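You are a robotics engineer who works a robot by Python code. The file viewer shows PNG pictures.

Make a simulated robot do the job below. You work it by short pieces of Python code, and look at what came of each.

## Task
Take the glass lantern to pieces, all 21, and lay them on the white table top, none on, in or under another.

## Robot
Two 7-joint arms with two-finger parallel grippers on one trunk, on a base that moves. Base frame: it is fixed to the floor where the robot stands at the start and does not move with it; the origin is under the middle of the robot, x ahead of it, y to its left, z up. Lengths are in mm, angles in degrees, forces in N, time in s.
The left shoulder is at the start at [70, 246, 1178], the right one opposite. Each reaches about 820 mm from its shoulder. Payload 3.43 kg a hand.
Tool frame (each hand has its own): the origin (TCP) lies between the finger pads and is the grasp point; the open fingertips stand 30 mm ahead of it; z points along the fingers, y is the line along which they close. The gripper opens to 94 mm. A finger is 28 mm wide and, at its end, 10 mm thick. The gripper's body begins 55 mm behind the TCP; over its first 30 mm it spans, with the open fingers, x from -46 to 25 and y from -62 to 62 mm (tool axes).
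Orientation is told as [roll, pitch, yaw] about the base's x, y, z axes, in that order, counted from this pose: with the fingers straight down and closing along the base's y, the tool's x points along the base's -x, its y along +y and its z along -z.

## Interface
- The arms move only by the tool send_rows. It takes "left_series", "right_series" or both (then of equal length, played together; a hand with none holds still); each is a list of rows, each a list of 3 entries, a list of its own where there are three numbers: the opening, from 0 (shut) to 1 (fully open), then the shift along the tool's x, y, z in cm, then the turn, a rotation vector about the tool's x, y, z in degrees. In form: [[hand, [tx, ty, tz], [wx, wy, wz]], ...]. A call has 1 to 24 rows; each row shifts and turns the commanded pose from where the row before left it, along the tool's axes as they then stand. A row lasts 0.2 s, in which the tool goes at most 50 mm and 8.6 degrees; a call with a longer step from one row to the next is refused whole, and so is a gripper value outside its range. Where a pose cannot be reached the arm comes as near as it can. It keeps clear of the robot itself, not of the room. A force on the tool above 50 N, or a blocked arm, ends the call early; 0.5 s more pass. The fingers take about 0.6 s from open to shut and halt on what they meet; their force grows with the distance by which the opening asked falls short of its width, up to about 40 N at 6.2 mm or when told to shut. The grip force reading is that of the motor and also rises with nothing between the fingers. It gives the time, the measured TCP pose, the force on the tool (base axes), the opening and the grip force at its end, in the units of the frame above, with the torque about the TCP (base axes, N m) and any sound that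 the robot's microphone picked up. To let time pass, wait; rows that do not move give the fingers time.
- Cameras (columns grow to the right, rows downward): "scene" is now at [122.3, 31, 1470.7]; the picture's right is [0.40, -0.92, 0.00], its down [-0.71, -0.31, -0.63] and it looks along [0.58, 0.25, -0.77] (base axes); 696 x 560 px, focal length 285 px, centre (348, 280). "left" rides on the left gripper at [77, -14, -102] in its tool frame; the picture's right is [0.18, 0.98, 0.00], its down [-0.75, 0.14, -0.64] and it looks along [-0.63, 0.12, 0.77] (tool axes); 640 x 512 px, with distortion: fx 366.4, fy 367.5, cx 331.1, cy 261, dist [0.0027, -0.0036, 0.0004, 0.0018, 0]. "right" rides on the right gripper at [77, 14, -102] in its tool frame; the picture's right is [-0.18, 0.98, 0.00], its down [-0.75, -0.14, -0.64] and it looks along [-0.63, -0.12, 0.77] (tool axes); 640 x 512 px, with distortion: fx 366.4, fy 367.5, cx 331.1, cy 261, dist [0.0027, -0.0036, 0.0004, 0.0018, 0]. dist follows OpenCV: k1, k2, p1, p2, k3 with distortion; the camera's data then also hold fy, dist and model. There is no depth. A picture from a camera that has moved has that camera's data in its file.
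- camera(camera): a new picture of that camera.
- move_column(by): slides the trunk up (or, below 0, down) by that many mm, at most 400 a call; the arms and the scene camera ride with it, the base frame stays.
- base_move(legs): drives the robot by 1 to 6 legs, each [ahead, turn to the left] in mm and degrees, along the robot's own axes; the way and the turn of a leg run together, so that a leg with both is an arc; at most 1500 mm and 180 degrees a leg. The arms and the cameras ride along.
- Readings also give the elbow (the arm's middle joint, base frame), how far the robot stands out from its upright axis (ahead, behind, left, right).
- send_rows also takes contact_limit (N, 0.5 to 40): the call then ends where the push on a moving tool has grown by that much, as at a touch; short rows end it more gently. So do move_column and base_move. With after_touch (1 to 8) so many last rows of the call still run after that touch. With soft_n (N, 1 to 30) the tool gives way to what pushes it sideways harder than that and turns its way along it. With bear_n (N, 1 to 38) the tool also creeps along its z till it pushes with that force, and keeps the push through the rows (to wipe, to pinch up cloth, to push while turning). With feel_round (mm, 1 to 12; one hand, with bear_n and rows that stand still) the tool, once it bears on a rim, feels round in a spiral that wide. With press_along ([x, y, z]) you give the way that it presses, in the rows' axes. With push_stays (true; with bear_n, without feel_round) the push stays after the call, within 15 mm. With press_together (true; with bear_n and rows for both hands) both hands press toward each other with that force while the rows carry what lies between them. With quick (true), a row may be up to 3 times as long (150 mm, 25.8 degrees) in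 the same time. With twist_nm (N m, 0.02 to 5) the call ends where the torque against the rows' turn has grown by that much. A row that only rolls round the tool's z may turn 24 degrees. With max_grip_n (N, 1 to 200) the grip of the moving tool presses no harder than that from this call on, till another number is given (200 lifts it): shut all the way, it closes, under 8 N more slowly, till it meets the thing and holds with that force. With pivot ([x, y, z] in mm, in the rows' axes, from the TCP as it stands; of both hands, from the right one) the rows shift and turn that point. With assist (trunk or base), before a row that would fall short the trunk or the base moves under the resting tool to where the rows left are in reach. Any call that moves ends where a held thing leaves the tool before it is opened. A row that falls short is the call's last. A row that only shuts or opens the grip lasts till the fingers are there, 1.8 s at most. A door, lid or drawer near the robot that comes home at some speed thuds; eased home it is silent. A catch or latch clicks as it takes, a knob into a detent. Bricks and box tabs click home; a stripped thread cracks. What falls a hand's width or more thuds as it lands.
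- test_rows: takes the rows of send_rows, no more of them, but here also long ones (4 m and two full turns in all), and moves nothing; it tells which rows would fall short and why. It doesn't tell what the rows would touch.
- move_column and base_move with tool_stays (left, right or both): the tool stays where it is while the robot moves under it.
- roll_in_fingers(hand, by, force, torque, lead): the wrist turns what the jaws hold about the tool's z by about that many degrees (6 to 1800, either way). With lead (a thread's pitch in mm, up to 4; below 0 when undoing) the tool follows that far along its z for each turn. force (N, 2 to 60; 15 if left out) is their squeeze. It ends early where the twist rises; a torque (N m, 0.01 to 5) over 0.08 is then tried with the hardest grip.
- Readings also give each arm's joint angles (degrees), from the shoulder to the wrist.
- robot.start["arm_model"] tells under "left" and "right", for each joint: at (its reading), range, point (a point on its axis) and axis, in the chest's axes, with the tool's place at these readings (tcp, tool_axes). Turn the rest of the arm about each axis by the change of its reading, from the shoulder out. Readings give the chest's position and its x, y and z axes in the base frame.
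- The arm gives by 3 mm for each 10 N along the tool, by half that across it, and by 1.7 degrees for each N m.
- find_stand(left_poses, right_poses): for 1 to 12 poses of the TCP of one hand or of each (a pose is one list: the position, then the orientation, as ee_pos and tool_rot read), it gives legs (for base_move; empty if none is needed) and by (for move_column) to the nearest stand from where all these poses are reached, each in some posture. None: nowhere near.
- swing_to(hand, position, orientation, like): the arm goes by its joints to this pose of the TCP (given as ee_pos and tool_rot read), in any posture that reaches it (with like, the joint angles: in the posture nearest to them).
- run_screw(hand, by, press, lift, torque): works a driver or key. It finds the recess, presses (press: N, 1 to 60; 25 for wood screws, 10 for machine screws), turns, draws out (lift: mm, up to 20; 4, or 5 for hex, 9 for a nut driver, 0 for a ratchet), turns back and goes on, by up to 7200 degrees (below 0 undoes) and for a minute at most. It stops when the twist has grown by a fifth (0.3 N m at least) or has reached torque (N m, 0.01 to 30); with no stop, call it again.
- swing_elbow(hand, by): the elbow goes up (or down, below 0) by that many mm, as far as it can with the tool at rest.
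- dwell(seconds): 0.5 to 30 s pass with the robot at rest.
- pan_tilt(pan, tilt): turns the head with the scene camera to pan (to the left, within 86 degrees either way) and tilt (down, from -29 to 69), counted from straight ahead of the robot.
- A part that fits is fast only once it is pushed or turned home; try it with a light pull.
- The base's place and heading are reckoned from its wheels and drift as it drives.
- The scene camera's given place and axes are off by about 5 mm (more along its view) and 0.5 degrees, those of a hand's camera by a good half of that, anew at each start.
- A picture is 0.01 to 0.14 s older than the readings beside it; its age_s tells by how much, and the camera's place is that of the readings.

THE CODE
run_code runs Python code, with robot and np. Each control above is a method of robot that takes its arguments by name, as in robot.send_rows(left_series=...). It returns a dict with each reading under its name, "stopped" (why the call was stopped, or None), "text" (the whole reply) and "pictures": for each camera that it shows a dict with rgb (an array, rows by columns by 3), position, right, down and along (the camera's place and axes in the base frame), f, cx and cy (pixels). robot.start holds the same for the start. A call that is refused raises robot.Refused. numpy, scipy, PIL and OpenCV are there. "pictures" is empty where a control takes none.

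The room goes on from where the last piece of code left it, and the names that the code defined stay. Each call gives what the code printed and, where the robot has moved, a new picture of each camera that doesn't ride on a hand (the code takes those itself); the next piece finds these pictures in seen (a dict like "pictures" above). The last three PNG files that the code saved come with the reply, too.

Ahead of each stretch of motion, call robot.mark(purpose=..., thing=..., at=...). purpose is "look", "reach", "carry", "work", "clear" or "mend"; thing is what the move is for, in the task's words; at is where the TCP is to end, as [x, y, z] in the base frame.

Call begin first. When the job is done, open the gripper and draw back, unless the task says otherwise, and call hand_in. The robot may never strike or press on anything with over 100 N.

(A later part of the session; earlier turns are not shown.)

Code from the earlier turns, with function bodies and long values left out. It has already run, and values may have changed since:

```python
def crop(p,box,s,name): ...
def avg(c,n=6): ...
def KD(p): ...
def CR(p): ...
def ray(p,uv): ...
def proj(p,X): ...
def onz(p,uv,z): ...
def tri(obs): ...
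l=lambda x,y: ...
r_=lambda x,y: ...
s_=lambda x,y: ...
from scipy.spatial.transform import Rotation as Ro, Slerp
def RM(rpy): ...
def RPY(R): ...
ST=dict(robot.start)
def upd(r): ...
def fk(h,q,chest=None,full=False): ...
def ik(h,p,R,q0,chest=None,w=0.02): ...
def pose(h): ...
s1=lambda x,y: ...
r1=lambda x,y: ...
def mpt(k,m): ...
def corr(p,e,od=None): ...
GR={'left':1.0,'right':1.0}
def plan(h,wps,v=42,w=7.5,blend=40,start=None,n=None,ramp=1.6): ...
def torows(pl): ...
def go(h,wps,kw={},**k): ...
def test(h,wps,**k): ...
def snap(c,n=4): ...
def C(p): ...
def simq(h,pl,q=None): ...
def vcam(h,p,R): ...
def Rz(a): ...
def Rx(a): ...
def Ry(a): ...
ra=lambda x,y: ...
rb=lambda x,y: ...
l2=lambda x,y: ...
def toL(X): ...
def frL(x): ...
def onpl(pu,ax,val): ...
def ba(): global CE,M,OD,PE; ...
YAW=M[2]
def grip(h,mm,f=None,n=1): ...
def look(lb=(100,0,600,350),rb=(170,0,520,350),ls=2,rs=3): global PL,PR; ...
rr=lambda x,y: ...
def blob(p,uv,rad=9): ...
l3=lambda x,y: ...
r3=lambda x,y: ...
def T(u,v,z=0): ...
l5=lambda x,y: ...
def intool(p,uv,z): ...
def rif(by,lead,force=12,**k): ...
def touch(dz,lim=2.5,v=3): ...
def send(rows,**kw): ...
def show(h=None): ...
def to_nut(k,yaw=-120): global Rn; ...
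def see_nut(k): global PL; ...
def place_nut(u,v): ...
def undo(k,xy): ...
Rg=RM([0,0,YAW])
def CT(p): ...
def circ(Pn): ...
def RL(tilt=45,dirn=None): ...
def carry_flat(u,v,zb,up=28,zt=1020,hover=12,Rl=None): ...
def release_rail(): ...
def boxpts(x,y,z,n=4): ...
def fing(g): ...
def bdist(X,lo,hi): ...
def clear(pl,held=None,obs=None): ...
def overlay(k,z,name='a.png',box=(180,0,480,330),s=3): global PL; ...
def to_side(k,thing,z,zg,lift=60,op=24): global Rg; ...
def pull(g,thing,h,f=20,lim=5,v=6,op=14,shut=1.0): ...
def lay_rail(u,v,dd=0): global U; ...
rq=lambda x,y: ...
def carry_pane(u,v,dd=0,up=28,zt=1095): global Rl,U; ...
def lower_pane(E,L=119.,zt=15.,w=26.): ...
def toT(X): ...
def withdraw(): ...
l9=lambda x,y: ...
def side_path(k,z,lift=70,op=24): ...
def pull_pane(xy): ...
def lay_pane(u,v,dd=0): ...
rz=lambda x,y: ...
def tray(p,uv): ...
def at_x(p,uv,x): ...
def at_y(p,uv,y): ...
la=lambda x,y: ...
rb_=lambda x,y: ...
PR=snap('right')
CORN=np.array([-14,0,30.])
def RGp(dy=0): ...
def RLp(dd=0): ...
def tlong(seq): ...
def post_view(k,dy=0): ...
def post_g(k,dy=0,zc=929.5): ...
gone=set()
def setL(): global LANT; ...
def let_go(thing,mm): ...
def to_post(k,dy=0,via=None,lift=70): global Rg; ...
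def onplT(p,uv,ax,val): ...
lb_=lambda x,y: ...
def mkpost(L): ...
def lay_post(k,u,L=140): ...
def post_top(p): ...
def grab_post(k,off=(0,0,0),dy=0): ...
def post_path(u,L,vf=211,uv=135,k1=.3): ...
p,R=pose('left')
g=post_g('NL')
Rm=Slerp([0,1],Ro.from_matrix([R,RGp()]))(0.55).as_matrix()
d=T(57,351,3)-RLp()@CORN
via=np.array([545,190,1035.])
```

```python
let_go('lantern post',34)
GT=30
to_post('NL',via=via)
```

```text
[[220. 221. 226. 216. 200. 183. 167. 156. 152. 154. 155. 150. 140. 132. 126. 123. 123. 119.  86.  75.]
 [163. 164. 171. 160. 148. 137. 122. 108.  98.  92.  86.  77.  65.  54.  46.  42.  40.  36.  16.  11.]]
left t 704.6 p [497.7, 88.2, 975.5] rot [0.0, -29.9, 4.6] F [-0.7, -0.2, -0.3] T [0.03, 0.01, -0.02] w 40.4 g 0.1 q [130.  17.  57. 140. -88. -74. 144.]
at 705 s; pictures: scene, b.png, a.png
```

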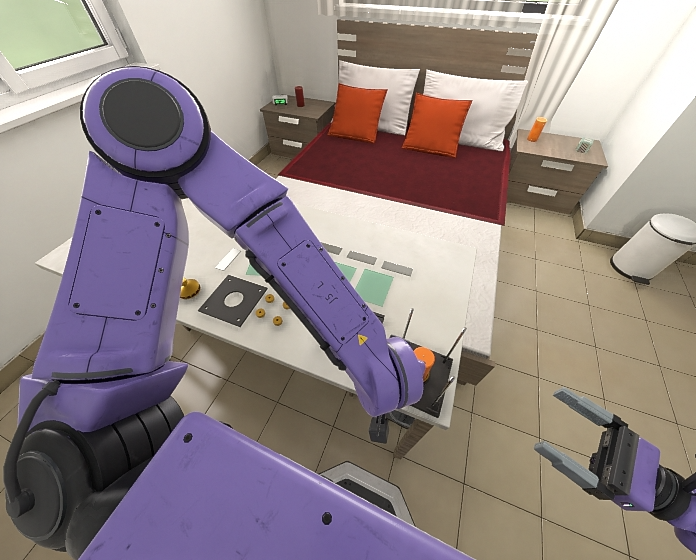

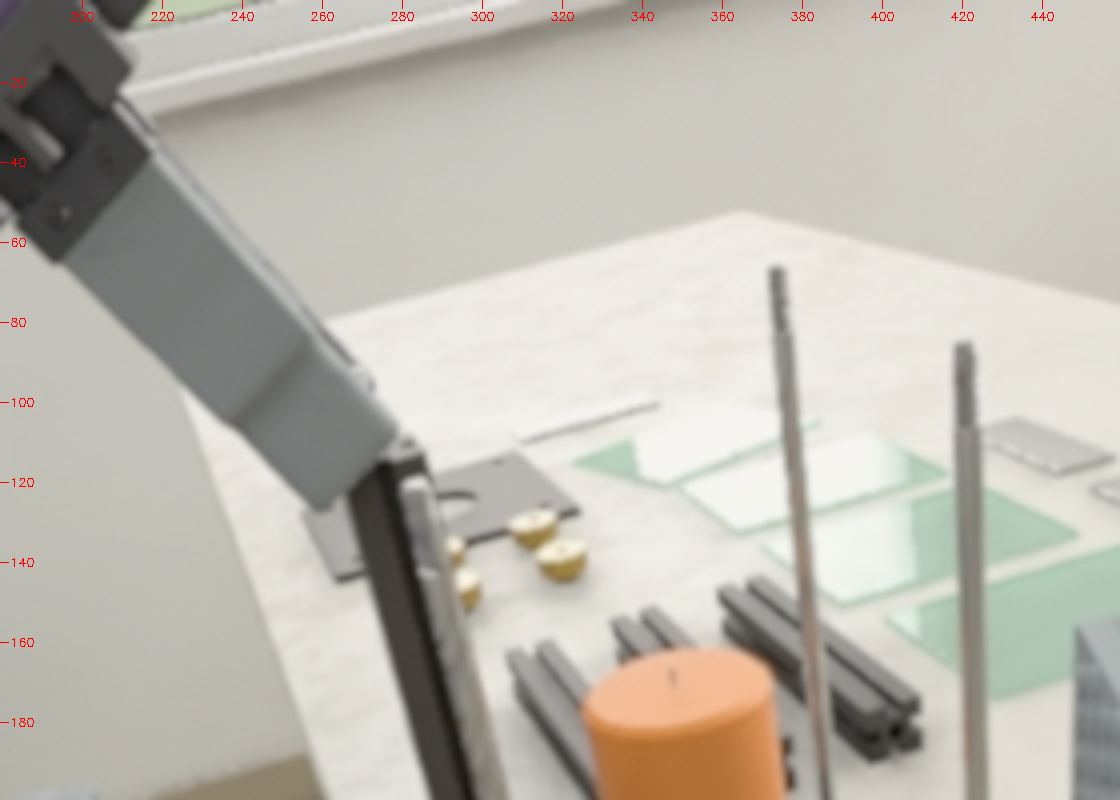

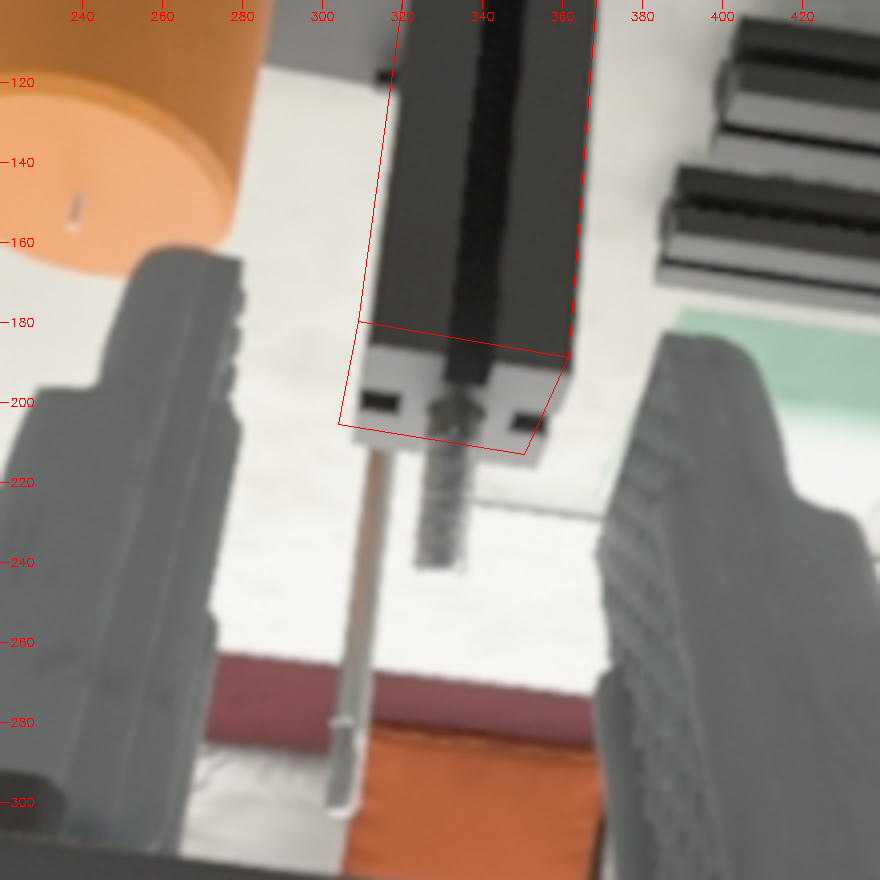

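```python
pg=grab_post('NL',(0,1.1,1))
```

```text
left t 706.3 p [500.3, 90.5, 950.0] rot [-0.1, -29.9, 4.8] F [-0.3, -0.2, 0.6] T [0.02, -0.02, 0.0] w 29.2 g 0.1 q [126.  15.  54. 139. -93. -73. 147.] 
left t 706.9 p [499.8, 90.2, 950.0] rot [0.1, -30.1, 4.5] F [0.1, -0.7, 0.8] T [-0.01, 0.04, 0.03] w 21.3 g 40.6 q [127.  14.  54. 139. -94. -74. 148.] 
top 240
>> ["stopped in row 13 (left hand): the force on the tool changed by as much as was asked; the commanded pose now lies on the row's line, as far along as t"]
left t 710.2 p [500.9, 90.5, 1006.4] rot [0.5, -29.7, 4.6] F [-1.3, 1.2, -2.4] T [0.08, 0.07, 0.0] w 21.3 g 40.2 q [134.  20.  60. 140. -80. -74. 138.] STOP
top 240
at 710 s; pictures: scene, a.png, b.png
```

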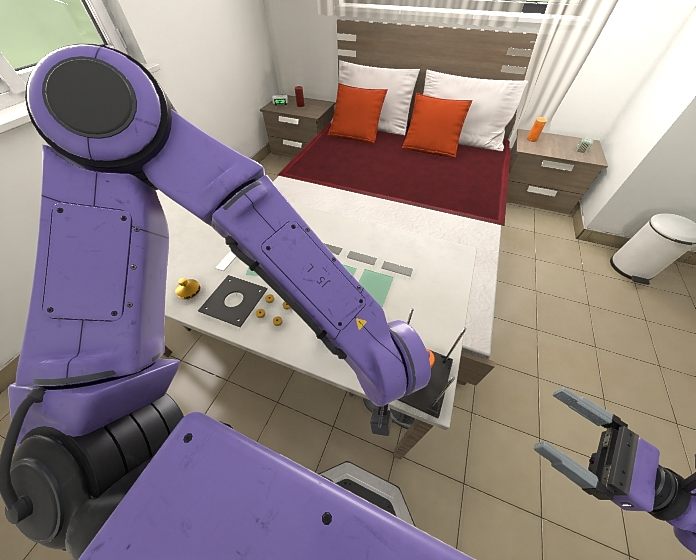

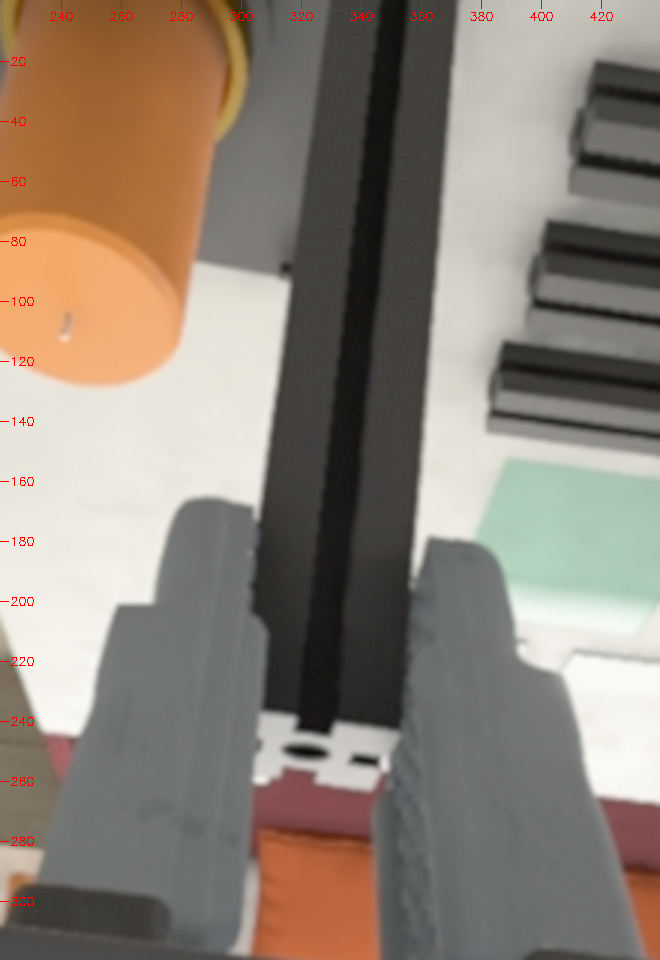

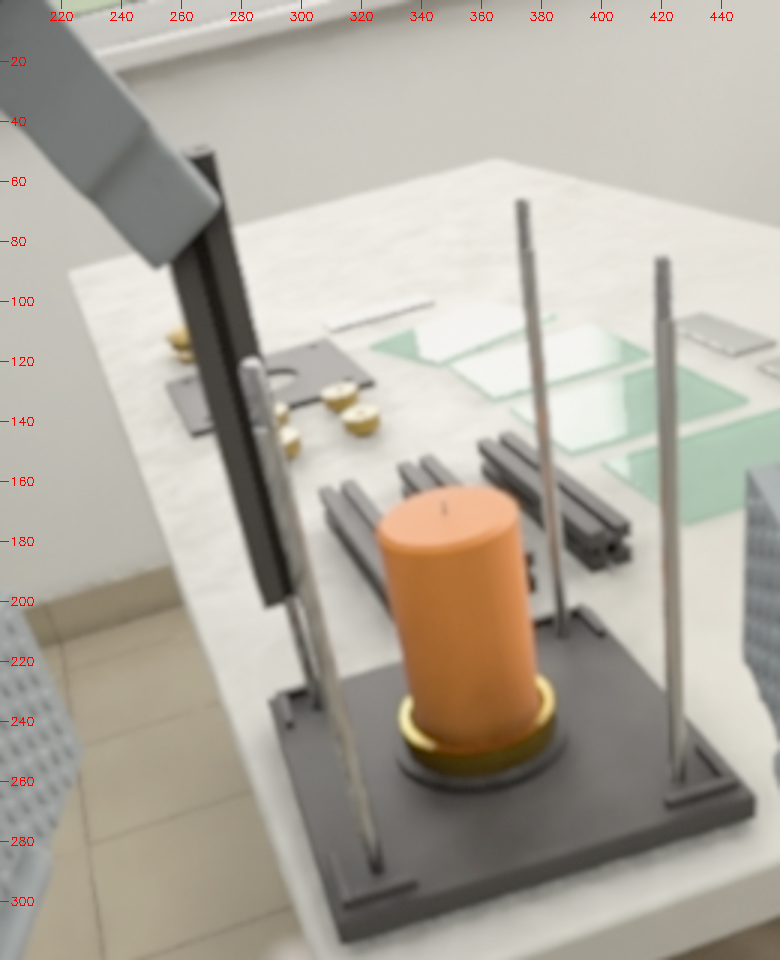

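```python
for h in (120,181):
    p=pose('left')[0];F=np.array(ST['left_wrist_force']);c=np.where(np.abs(F[:2])>1.0,np.clip(F[:2]*.5,-1.2,1.2),0)
    r=go('left',[([p[0]+c[0],p[1]+c[1],pg[2]+h],None)],kw=dict(contact_limit=4),v=5,ramp=.8);show('left')
    t=post_top(snap('left',2));print('top',t)
    if r['stopped'] or abs(t-240)>8: break
look(lb=(220,0,440,320),ls=3,rb=(200,0,460,320),rs=3)
```

```text
left t 713.5 p [498.7, 91.8, 1071.8] rot [-0.2, -30.3, 4.8] F [-0.3, -1.6, -1.2] T [-0.21, 0.06, -0.08] w 21.3 g 40.2 q [142.  26.  66. 140. -66. -77. 130.] 
top 240
left t 716.5 p [498.2, 90.2, 1128.3] rot [0.4, -30.3, 4.6] F [0.4, -0.2, -1.5] T [-0.02, 0.04, 0.0] w 21.3 g 40.0 q [148.  30.  71. 136. -53. -83. 123.] 
top 240
at 716 s; pictures: scene, a.png, b.png
```

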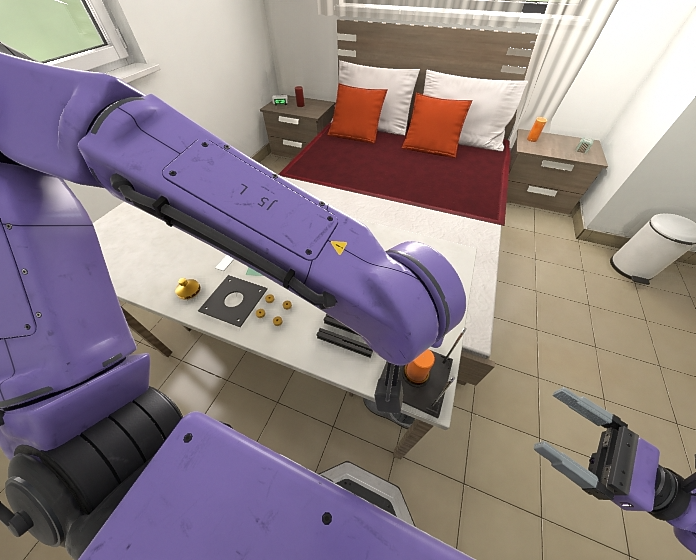

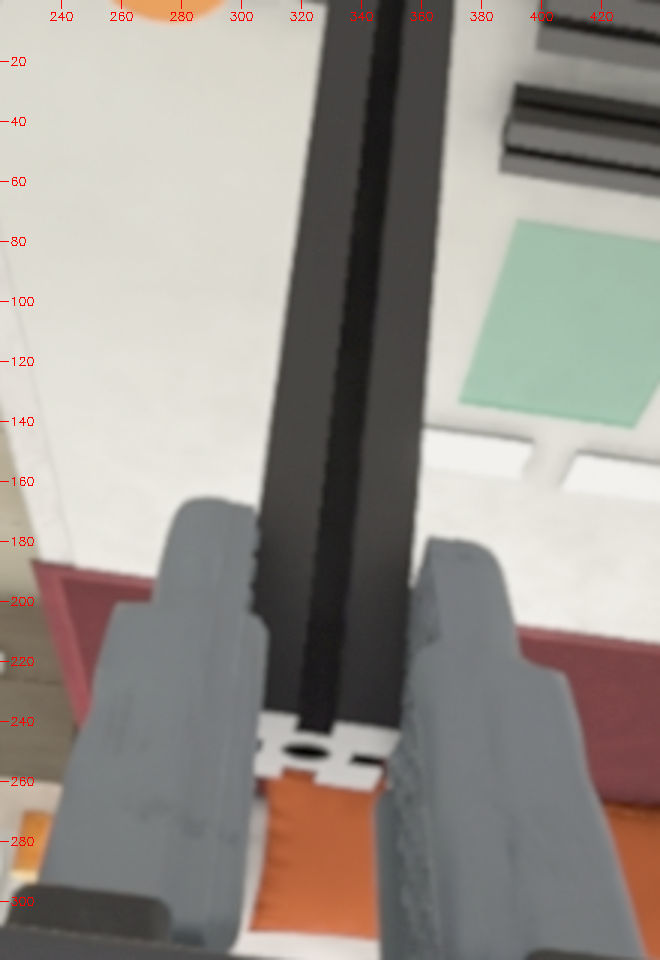

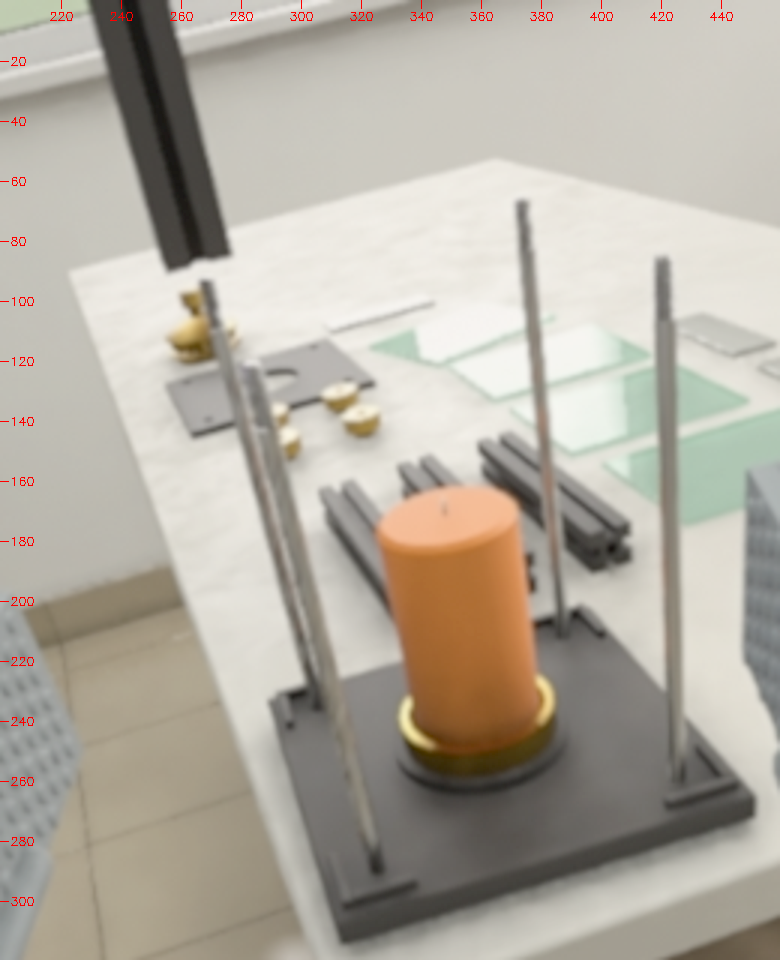

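```python
post_path.__defaults__=(211,105,.4)
lay_post('NL',57,141)
```

```text
[[211. 223. 229. 228. 232. 241. 254. 262. 262. 250. 238. 230. 224. 223. 226. 232. 235. 238. 233. 230.]
 [365. 377. 393. 397. 392. 387. 383. 377. 355. 323. 290. 258. 228. 198. 168. 139. 110.  77.  43.  31.]
 [ 11.  20.  26.  29.  40.  55.  73.  92.  96.  85.  75.  67.  62.  58.  56.  56.  57.  58.  39.  36.]
 [188. 200. 206. 201. 197. 195. 195. 196. 188. 172. 155. 141. 127. 114. 102.  89.  76.  56.  25.  13.]]
20 every row is in reach
left t 720.7 p [505.6, 307.4, 824.2] rot [0.0, 60.0, 97.5] F [-1.2, -0.1, -1.2] T [0.11, -0.02, -0.02] w 21.3 g 39.4 q [ 94.  75.  39. 102.   2. -54.  68.] 
>> ["stopped in row 9 (left hand): the force on the tool changed by as much as was asked; the commanded pose now lies on the row's line, as far along as th"]
left t 723.1 p [505.7, 307.5, 809.6] rot [-0.3, 60.1, 97.5] F [0.1, 0.2, 0.6] T [0.07, -0.05, 0.01] w 21.3 g 40.1 q [ 91.  73.  40. 100.   5. -54.  64.] STOP
corner [ 57.9 351.1   2. ]
at 723 s; pictures: scene, a.png, b.png
```

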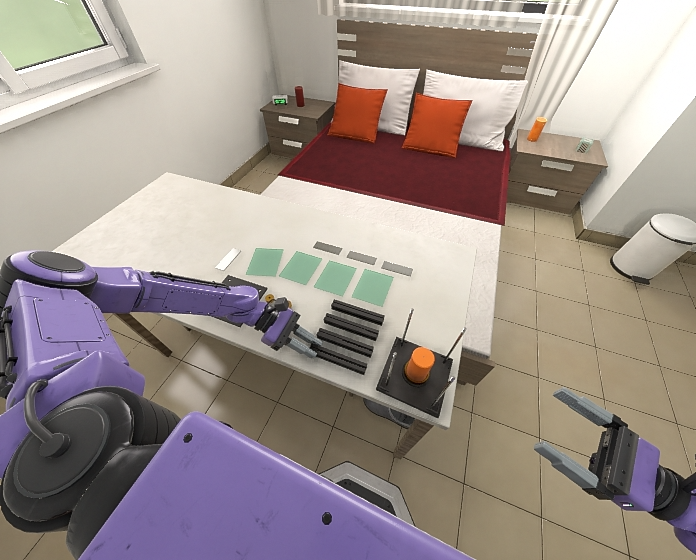

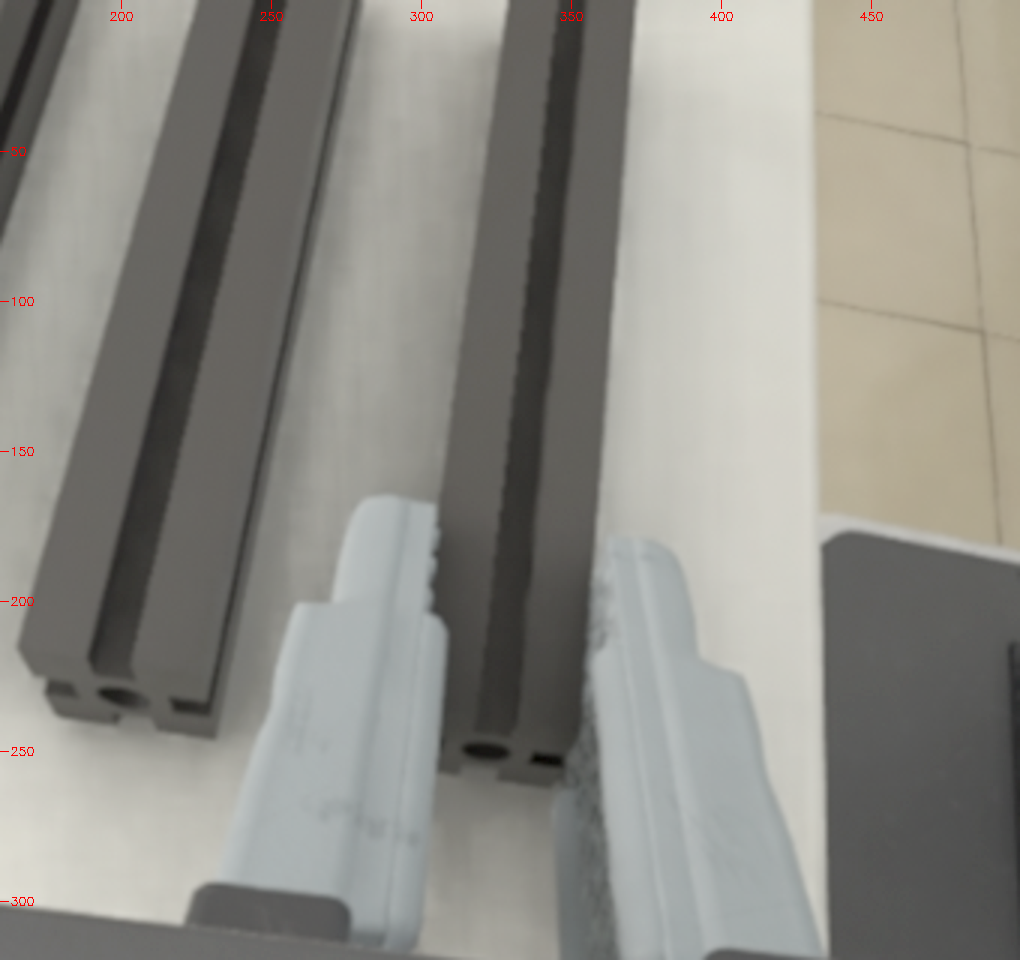

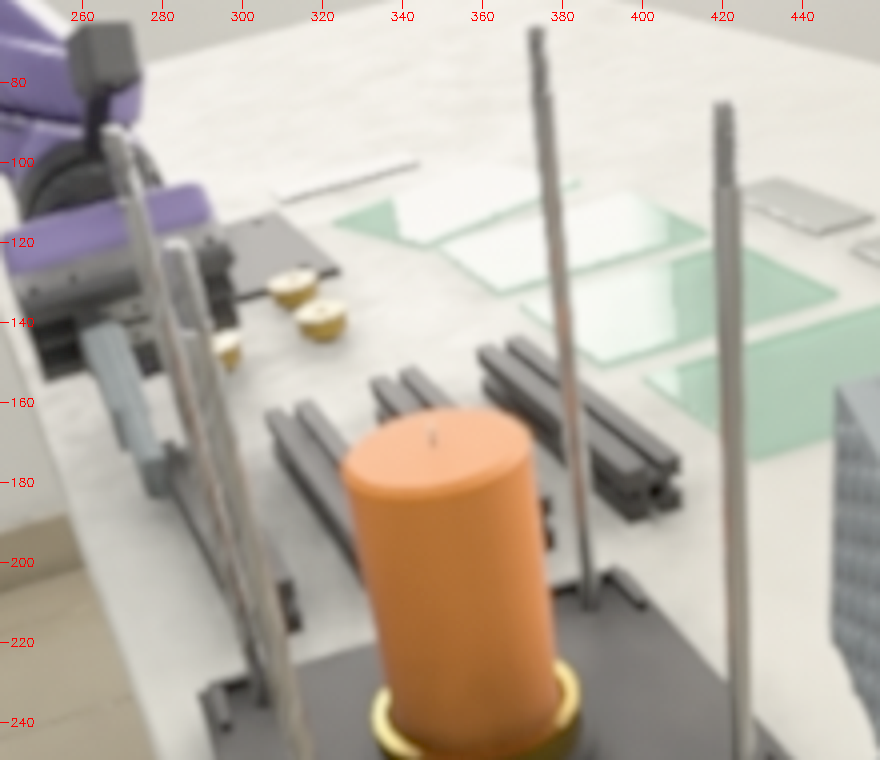

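```python
let_go('lantern post',34)
p,R=pose('left');Rg=RM([0,0,YAW]);g=frL([0,0,896]);Rm=Slerp([0,1],Ro.from_matrix([R,Rg]))(0.6).as_matrix()
w=[(p+[0,0,70],None),([550,190,1030],Rm,68),([g[0],g[1]+3,1025],Rg),(g+[0,0,30],Rg)]
pl=plan('left',w,v=46,w=8.2);c=clear(pl);print(c[[0,2]]);assert c[0].min()>15 and c[2].min()>6
t=robot.test_rows(left_series=torows(pl)[:24])['text'];assert 'every row' in t,t
robot.mark(purpose="reach",thing="candle",at=g.tolist())
send({'left':torows(pl)});show('left')
look(lb=(160,0,500,320),ls=3,rb=(220,0,480,320),rs=3)
```

```text
[[230. 230. 231. 220. 204. 182. 164. 151. 145. 141. 137. 125. 118. 114. 113. 112.  72.  33.  19.]
 [161. 163. 172. 164. 148. 132. 116. 100.  87.  80.  74.  61.  54.  51.  43.  43.  37.  24.  12.]]
left t 727.8 p [578.2, 45.1, 926.2] rot [0.1, -0.3, 4.6] F [-0.2, -0.3, 0.4] T [-0.02, -0.02, -0.03] w 67.1 g 0.0 q [116.  10.  55. 103. -50. -67.  96.]
at 728 s; pictures: scene, a.png, b.png
```

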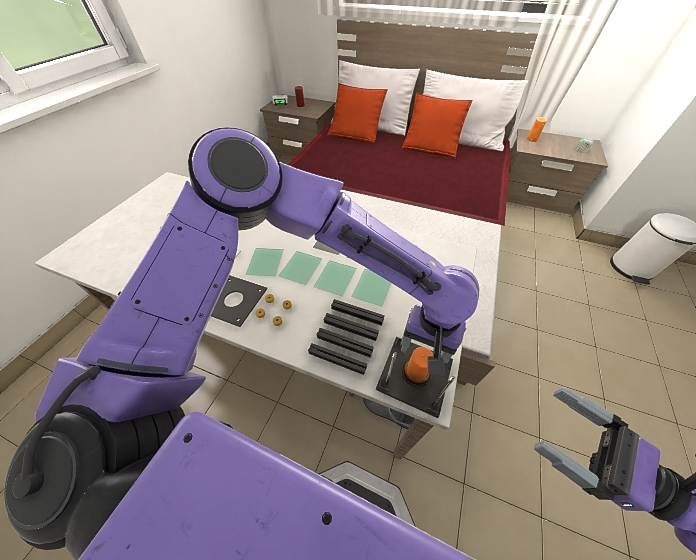

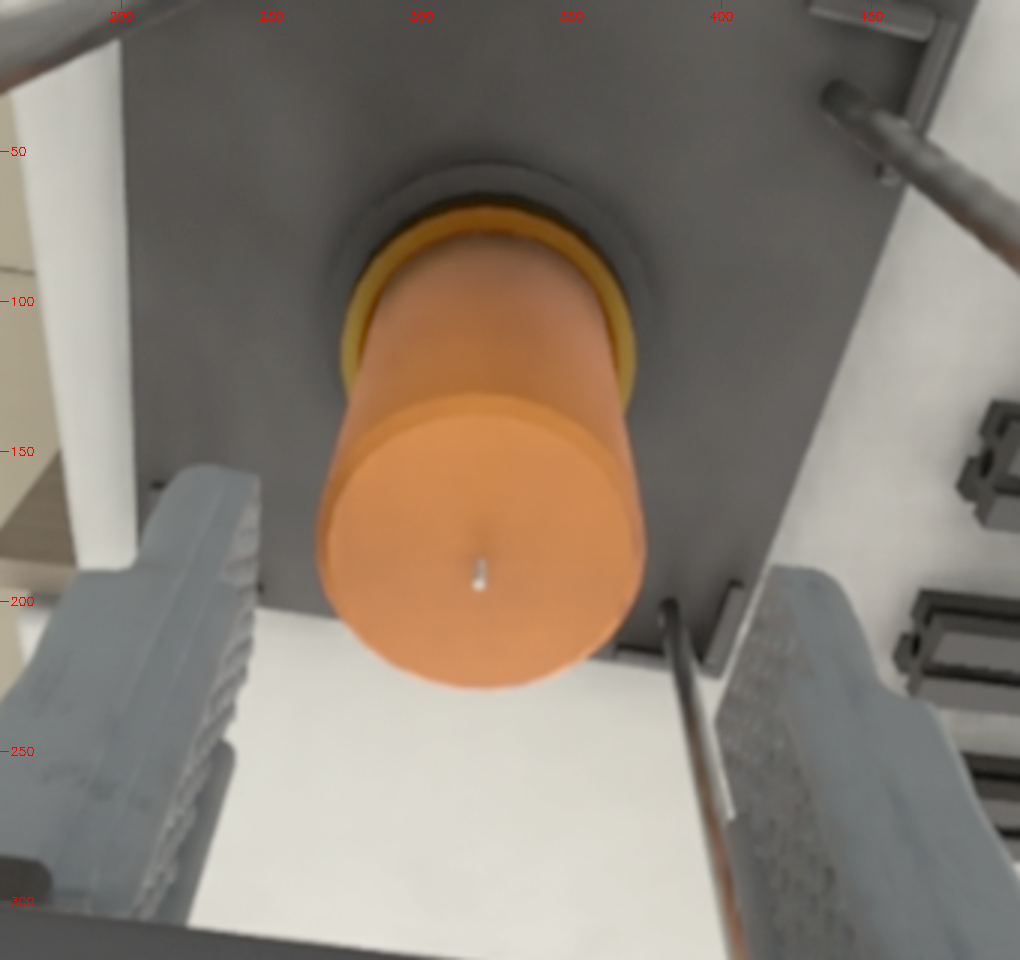

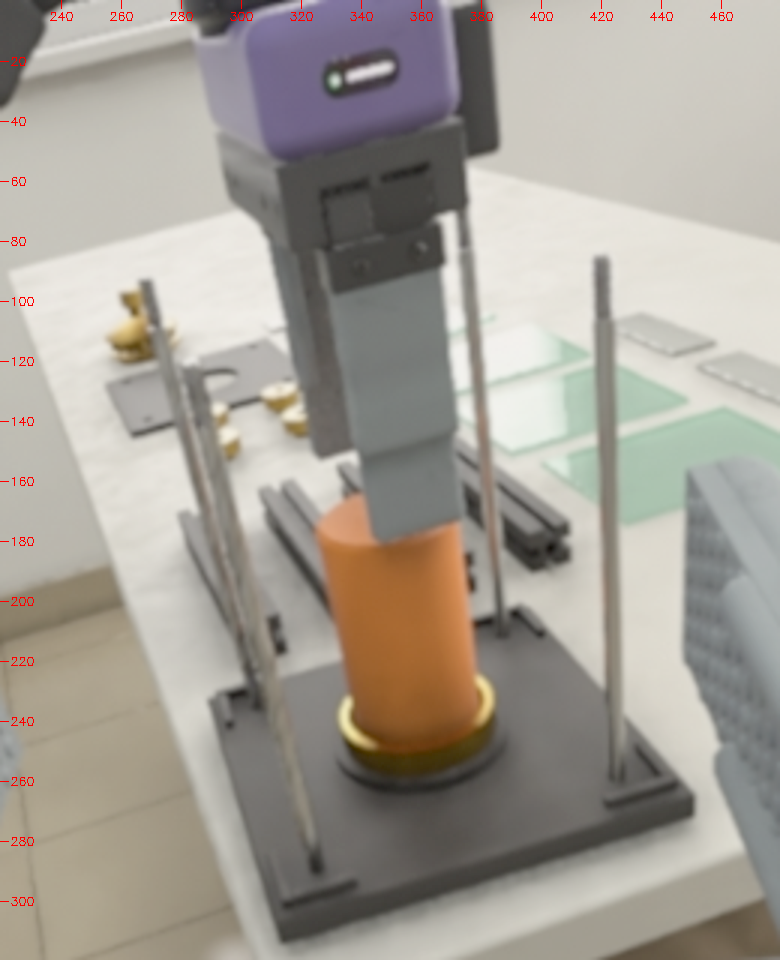

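```python
lc=lambda x,y:(160+x/3-.5,y/3-.5)
print(circ([toL(onz(CT(PL),lc(*u),881)) for u in [(317,545),(350,445),(480,393),(610,445),(646,550),(600,643),(485,688),(365,645)]]))
print('cup',circ([toL(onz(CT(PL),lc(*u),805.5)) for u in [(341,350),(385,250),(490,206),(590,250),(636,355)]]),'rods',[toL(onz(CT(PL),lc(*u),789.5)) for u in [(835,95),(668,607)]])
rw=lambda x,y:(PR,(220+x/3-.5,y/3-.5))
print('body',[onpl(rw(*u),1,-58) for u in [(245,10),(255,150),(458,110),(280,160),(463,120),(467,205)]],'box',onpl(rw(499,152),1,-17))
print('cupside',[onpl(rw(*u),1,y) for u,y in [((420,755),-29),((420,772),-30),((420,779),-33),((420,787),-33)]])
go('left',[(g,Rg,60)],v=14);show('left')
grip('left',0,15);show('left')
pg=pose('left')[0]
robot.mark(purpose="carry",thing="candle",at=frL([160,5,884]).tolist())
r=go('left',[(pg+[0,0,30],None)],kw=dict(contact_limit=5),v=6);show('left')
look(lb=(160,0,500,320),ls=3,rb=(220,0,480,320),rs=3)
```

```text
(array([1.4, 0.2]), np.float64(24.47444955641065))
cup (array([ 1.2, -0.2]), np.float64(29.560013563472708)) rods [array([-54.7,  55.1, 789.5]), array([ 56.9,  54.7, 789.5])]
body [array([ -25.5,  -58. , 1030.5]), array([ -29.1,  -58. , 1005. ]), array([  19.1,  -58. , 1003. ]), array([ -23.9,  -58. , 1001.9]), array([  20.1,  -58. , 1000.8]), array([ 19.1, -58. , 983. ])] box [ 43.3 -17.  985.7]
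cupside [array([ -8., -29., 807.]), array([ -9.2, -30. , 800.5]), array([-10.2, -33. , 799.8]), array([-10.7, -33. , 796.3])]
left t 729.0 p [577.7, 38.6, 896.7] rot [0.0, -0.2, 4.6] F [0.1, 1.3, -0.4] T [0.02, -0.04, 0.0] w 61.0 g 0.0 q [113.   7.  53. 101. -53. -63.  96.] 
left t 730.8 p [579.6, 39.1, 894.8] rot [0.0, 0.0, 4.7] F [0.1, 0.9, 0.9] T [-0.01, 0.0, 0.0] w 47.6 g 11.9 q [113.   7.  53. 100. -52. -64.  95.] 
left t 733.5 p [577.6, 39.8, 926.1] rot [0.1, 0.0, 4.7] F [0.4, -0.7, -1.3] T [0.01, -0.01, 0.0] w 47.6 g 12.1 q [116.   8.  55. 102. -49. -67.  96.]
at 733 s; pictures: scene, a.png, b.png
```

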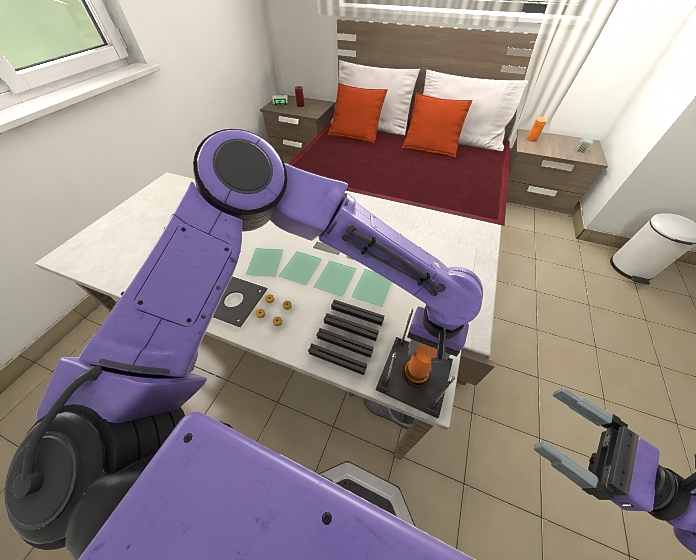

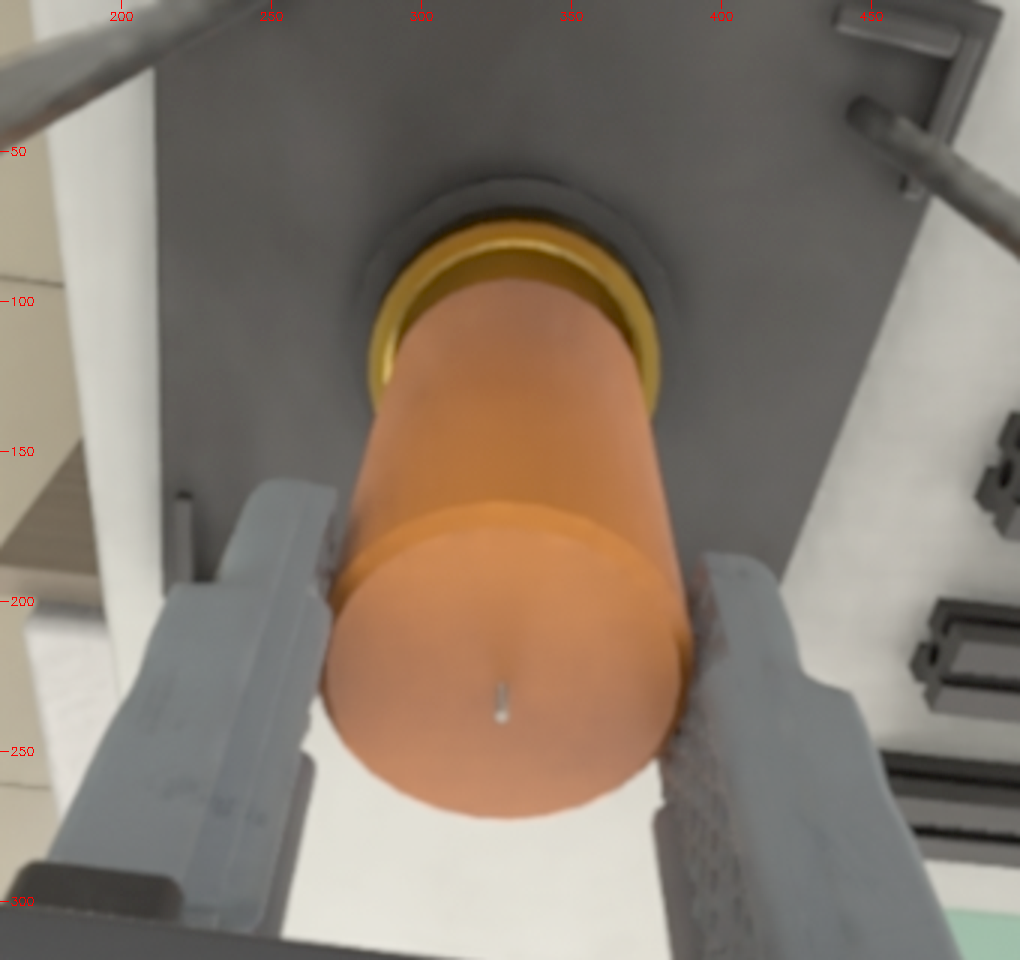

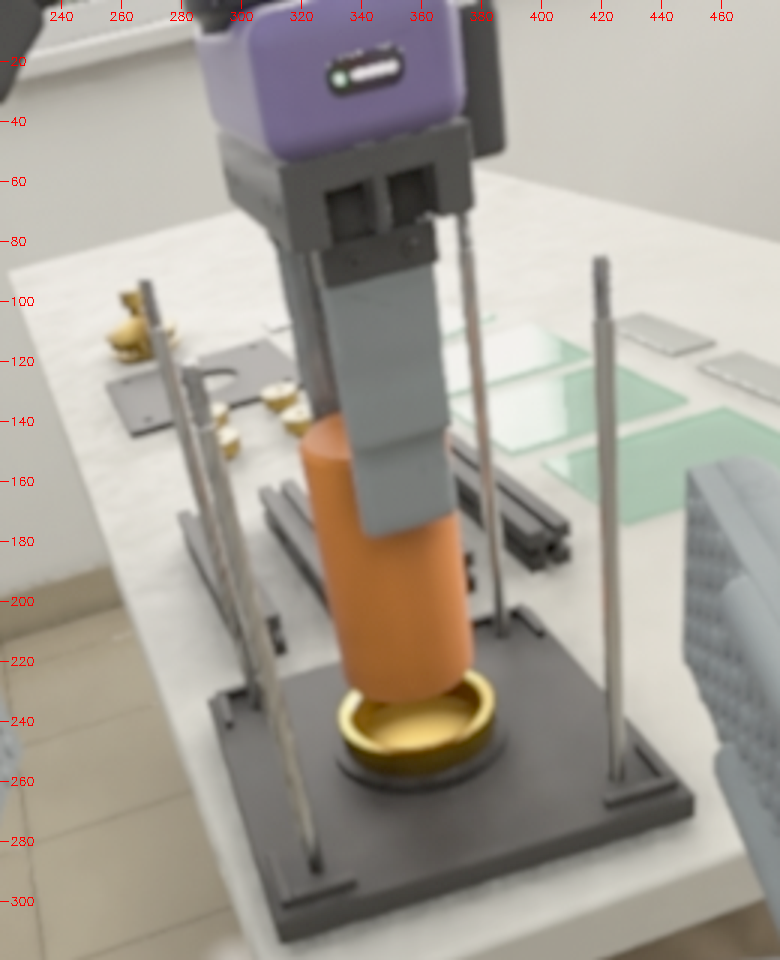

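```python
gone.add('candle');setL()
p=pose('left')[0];d=frL([160,8,894])
w=[(frL([8,0,948]),Rg),(frL([150,4,948]),Rg),(d,Rg)]
CAND=boxpts((-24,24),(-24,24),(14,102),5)
GRs=GR['left'];pl=plan('left',w,v=30,blend=25);print(clear([(a,b,.52) for a,b,_ in pl],CAND));print(toT(d))
tlong([(x[0],Rg) for x in w]+[(d-[0,0,22],Rg)])
r=send({'left':torows(pl)});show('left');assert not r['stopped']
r=touch(22,lim=2.5,v=2.5);show('left')
look(lb=(160,0,500,320),ls=3,rb=(380,0,640,320),rs=3)
```

```text
[[ 19.  27.  40.  40.  40.  46.  64.  52.  31.  25.]
 [200. 209. 222. 222. 222. 222. 221. 202. 177. 168.]
 [ 36.  34.  16.   7.   8.  34.  61.  80.  84.  86.]
 [116. 124. 137. 138. 138. 138. 136. 117.  92.  84.]
 [ 28.  35.  27.  26.  25.  34.  57.  62.  60.  61.]
 [ 44.  52.  65.  66.  66.  66.  64.  45.  20.  12.]]
[253.9  96.7 113.5]
every row is in reach
left t 736.0 p [738.8, 64.5, 895.1] rot [-0.3, 0.2, 4.6] F [0.3, 0.0, -1.2] T [0.01, -0.01, -0.01] w 47.6 g 12.0 q [ 97.  -1.  58.  56. -42. -80.  71.] 
>> ["stopped in row 9 (left hand): the force on the tool changed by as much as was asked; the commanded pose now lies on the row's line, as far along as th"]
left t 738.3 p [736.9, 63.4, 879.9] rot [-0.3, 0.1, 4.6] F [0.1, 0.7, -1.3] T [-0.02, 0.02, -0.01] w 47.6 g 12.1 q [ 95.  -1.  57.  55. -42. -78.  70.] STOP
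at 738 s; pictures: scene, a.png, b.png
```

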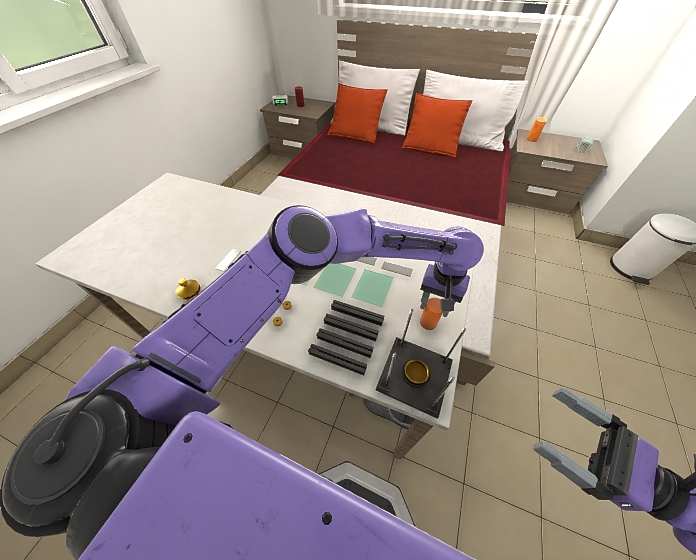

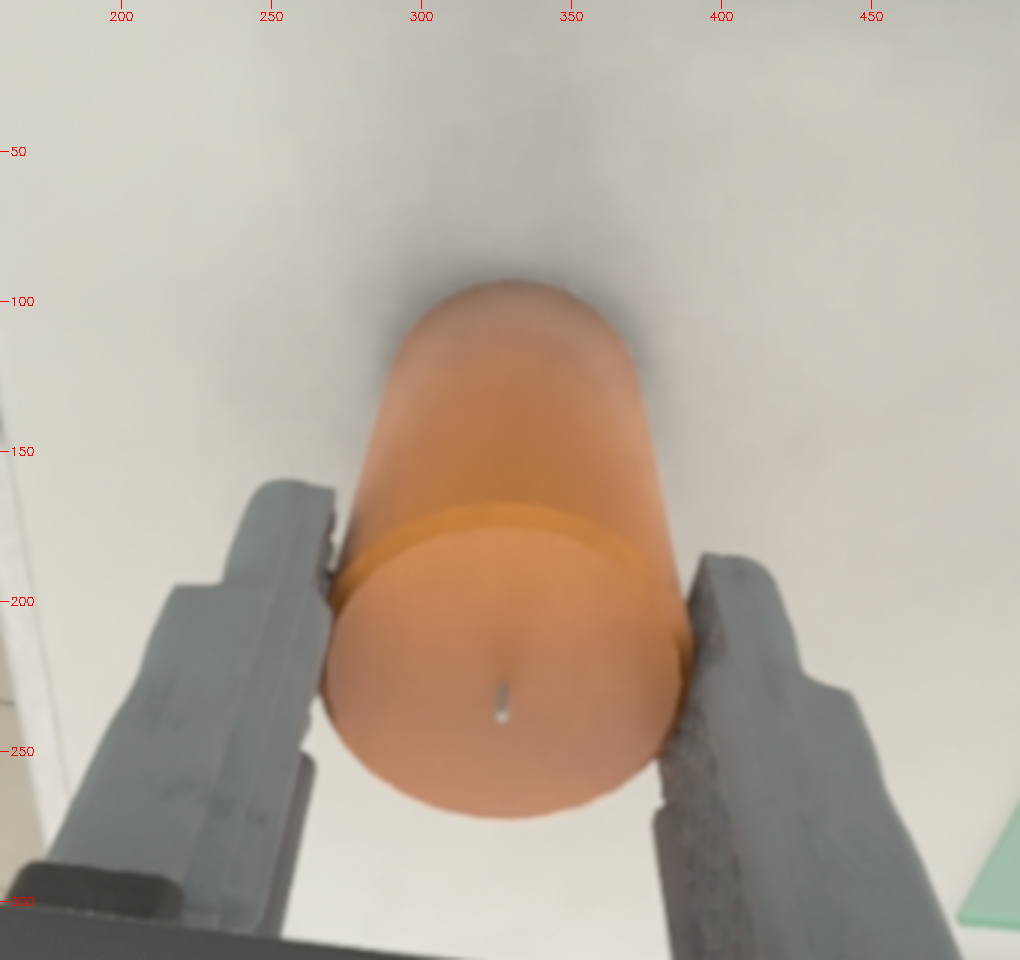

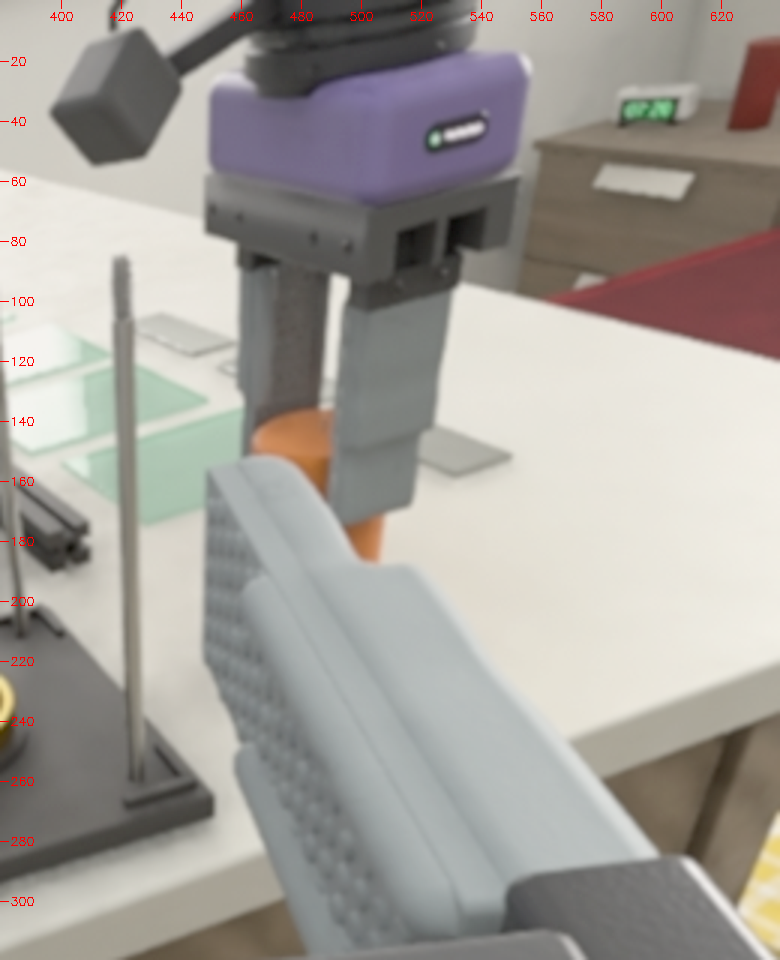

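```python
let_go('candle',66)
BODY=np.vstack([boxpts((-24,31),(-63,63),(-125,-55),6),boxpts((-47,-24),(-25,25),(-110,-55)),boxpts((60,110),(-40,10),(-135,-85)),boxpts((-42,42),(-42,42),(-165,-125)),boxpts((-55,55),(-55,55),(-250,-165))])
p=pose('left')[0];g=frL([0.7,0,827.5])
w=[([p[0],p[1],1025],Rg),([g[0],g[1],1025],Rg,74),(g+[0,0,45],Rg)]
pl=plan('left',w,v=40,blend=45);c=clear(pl);print(c[[0,2]],clear([(g,Rg,.78)]));assert c[0].min()>12 and c[2].min()>12
robot.mark(purpose="reach",thing="candle cup",at=g.tolist())
r=send({'left':torows(pl)});show('left')
look(lb=(100,0,560,320),ls=2,rb=(160,0,500,320),rs=3)
```

```text
[[ 20.  24.  51.  86. 113. 123. 117. 117. 113.  86.  51.  23.  13.  11.]
 [ 86.  86.  86.  86.  85.  67.  39.  32.  32.  36.  35.  35.  35.  35.]] [[ 11.]
 [102.]
 [  2.]
 [ 17.]]
Traceback (most recent call last):
  File "code99", line 5, in <module>
    pl=plan('left',w,v=40,blend=45);c=clear(pl);print(c[[0,2]],clear([(g,Rg,.78)]));assert c[0].min()>12 and c[2].min()>12
                                                                                           ^^^^^^^^^^^^^^^^^^^^^^^^^^^^^^^
AssertionError
at 739 s; pictures: scene
```

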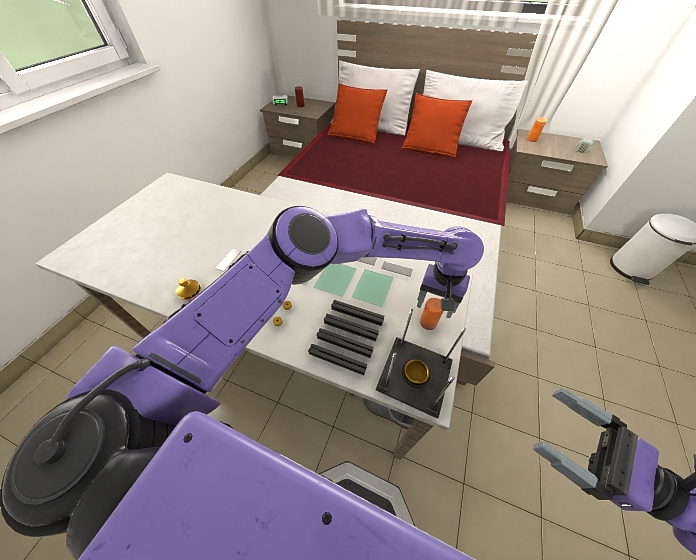

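```python
robot.mark(purpose="reach",thing="candle cup",at=g.tolist())
r=send({'left':torows(pl)});show('left');print(toL(pose('left')[0]))
look(lb=(100,0,560,320),ls=2,rb=(160,0,500,320),rs=3)
```

```text
left t 742.0 p [576.0, 42.1, 872.3] rot [0.0, 0.0, 4.7] F [-0.3, -0.2, 0.1] T [0.0, 0.02, -0.04] w 72.7 g 0.1 q [109.   6.  52.  99. -57. -62.  96.] 
[ -1.8   0.2 872.3]
at 742 s; pictures: scene, a.png, b.png
```

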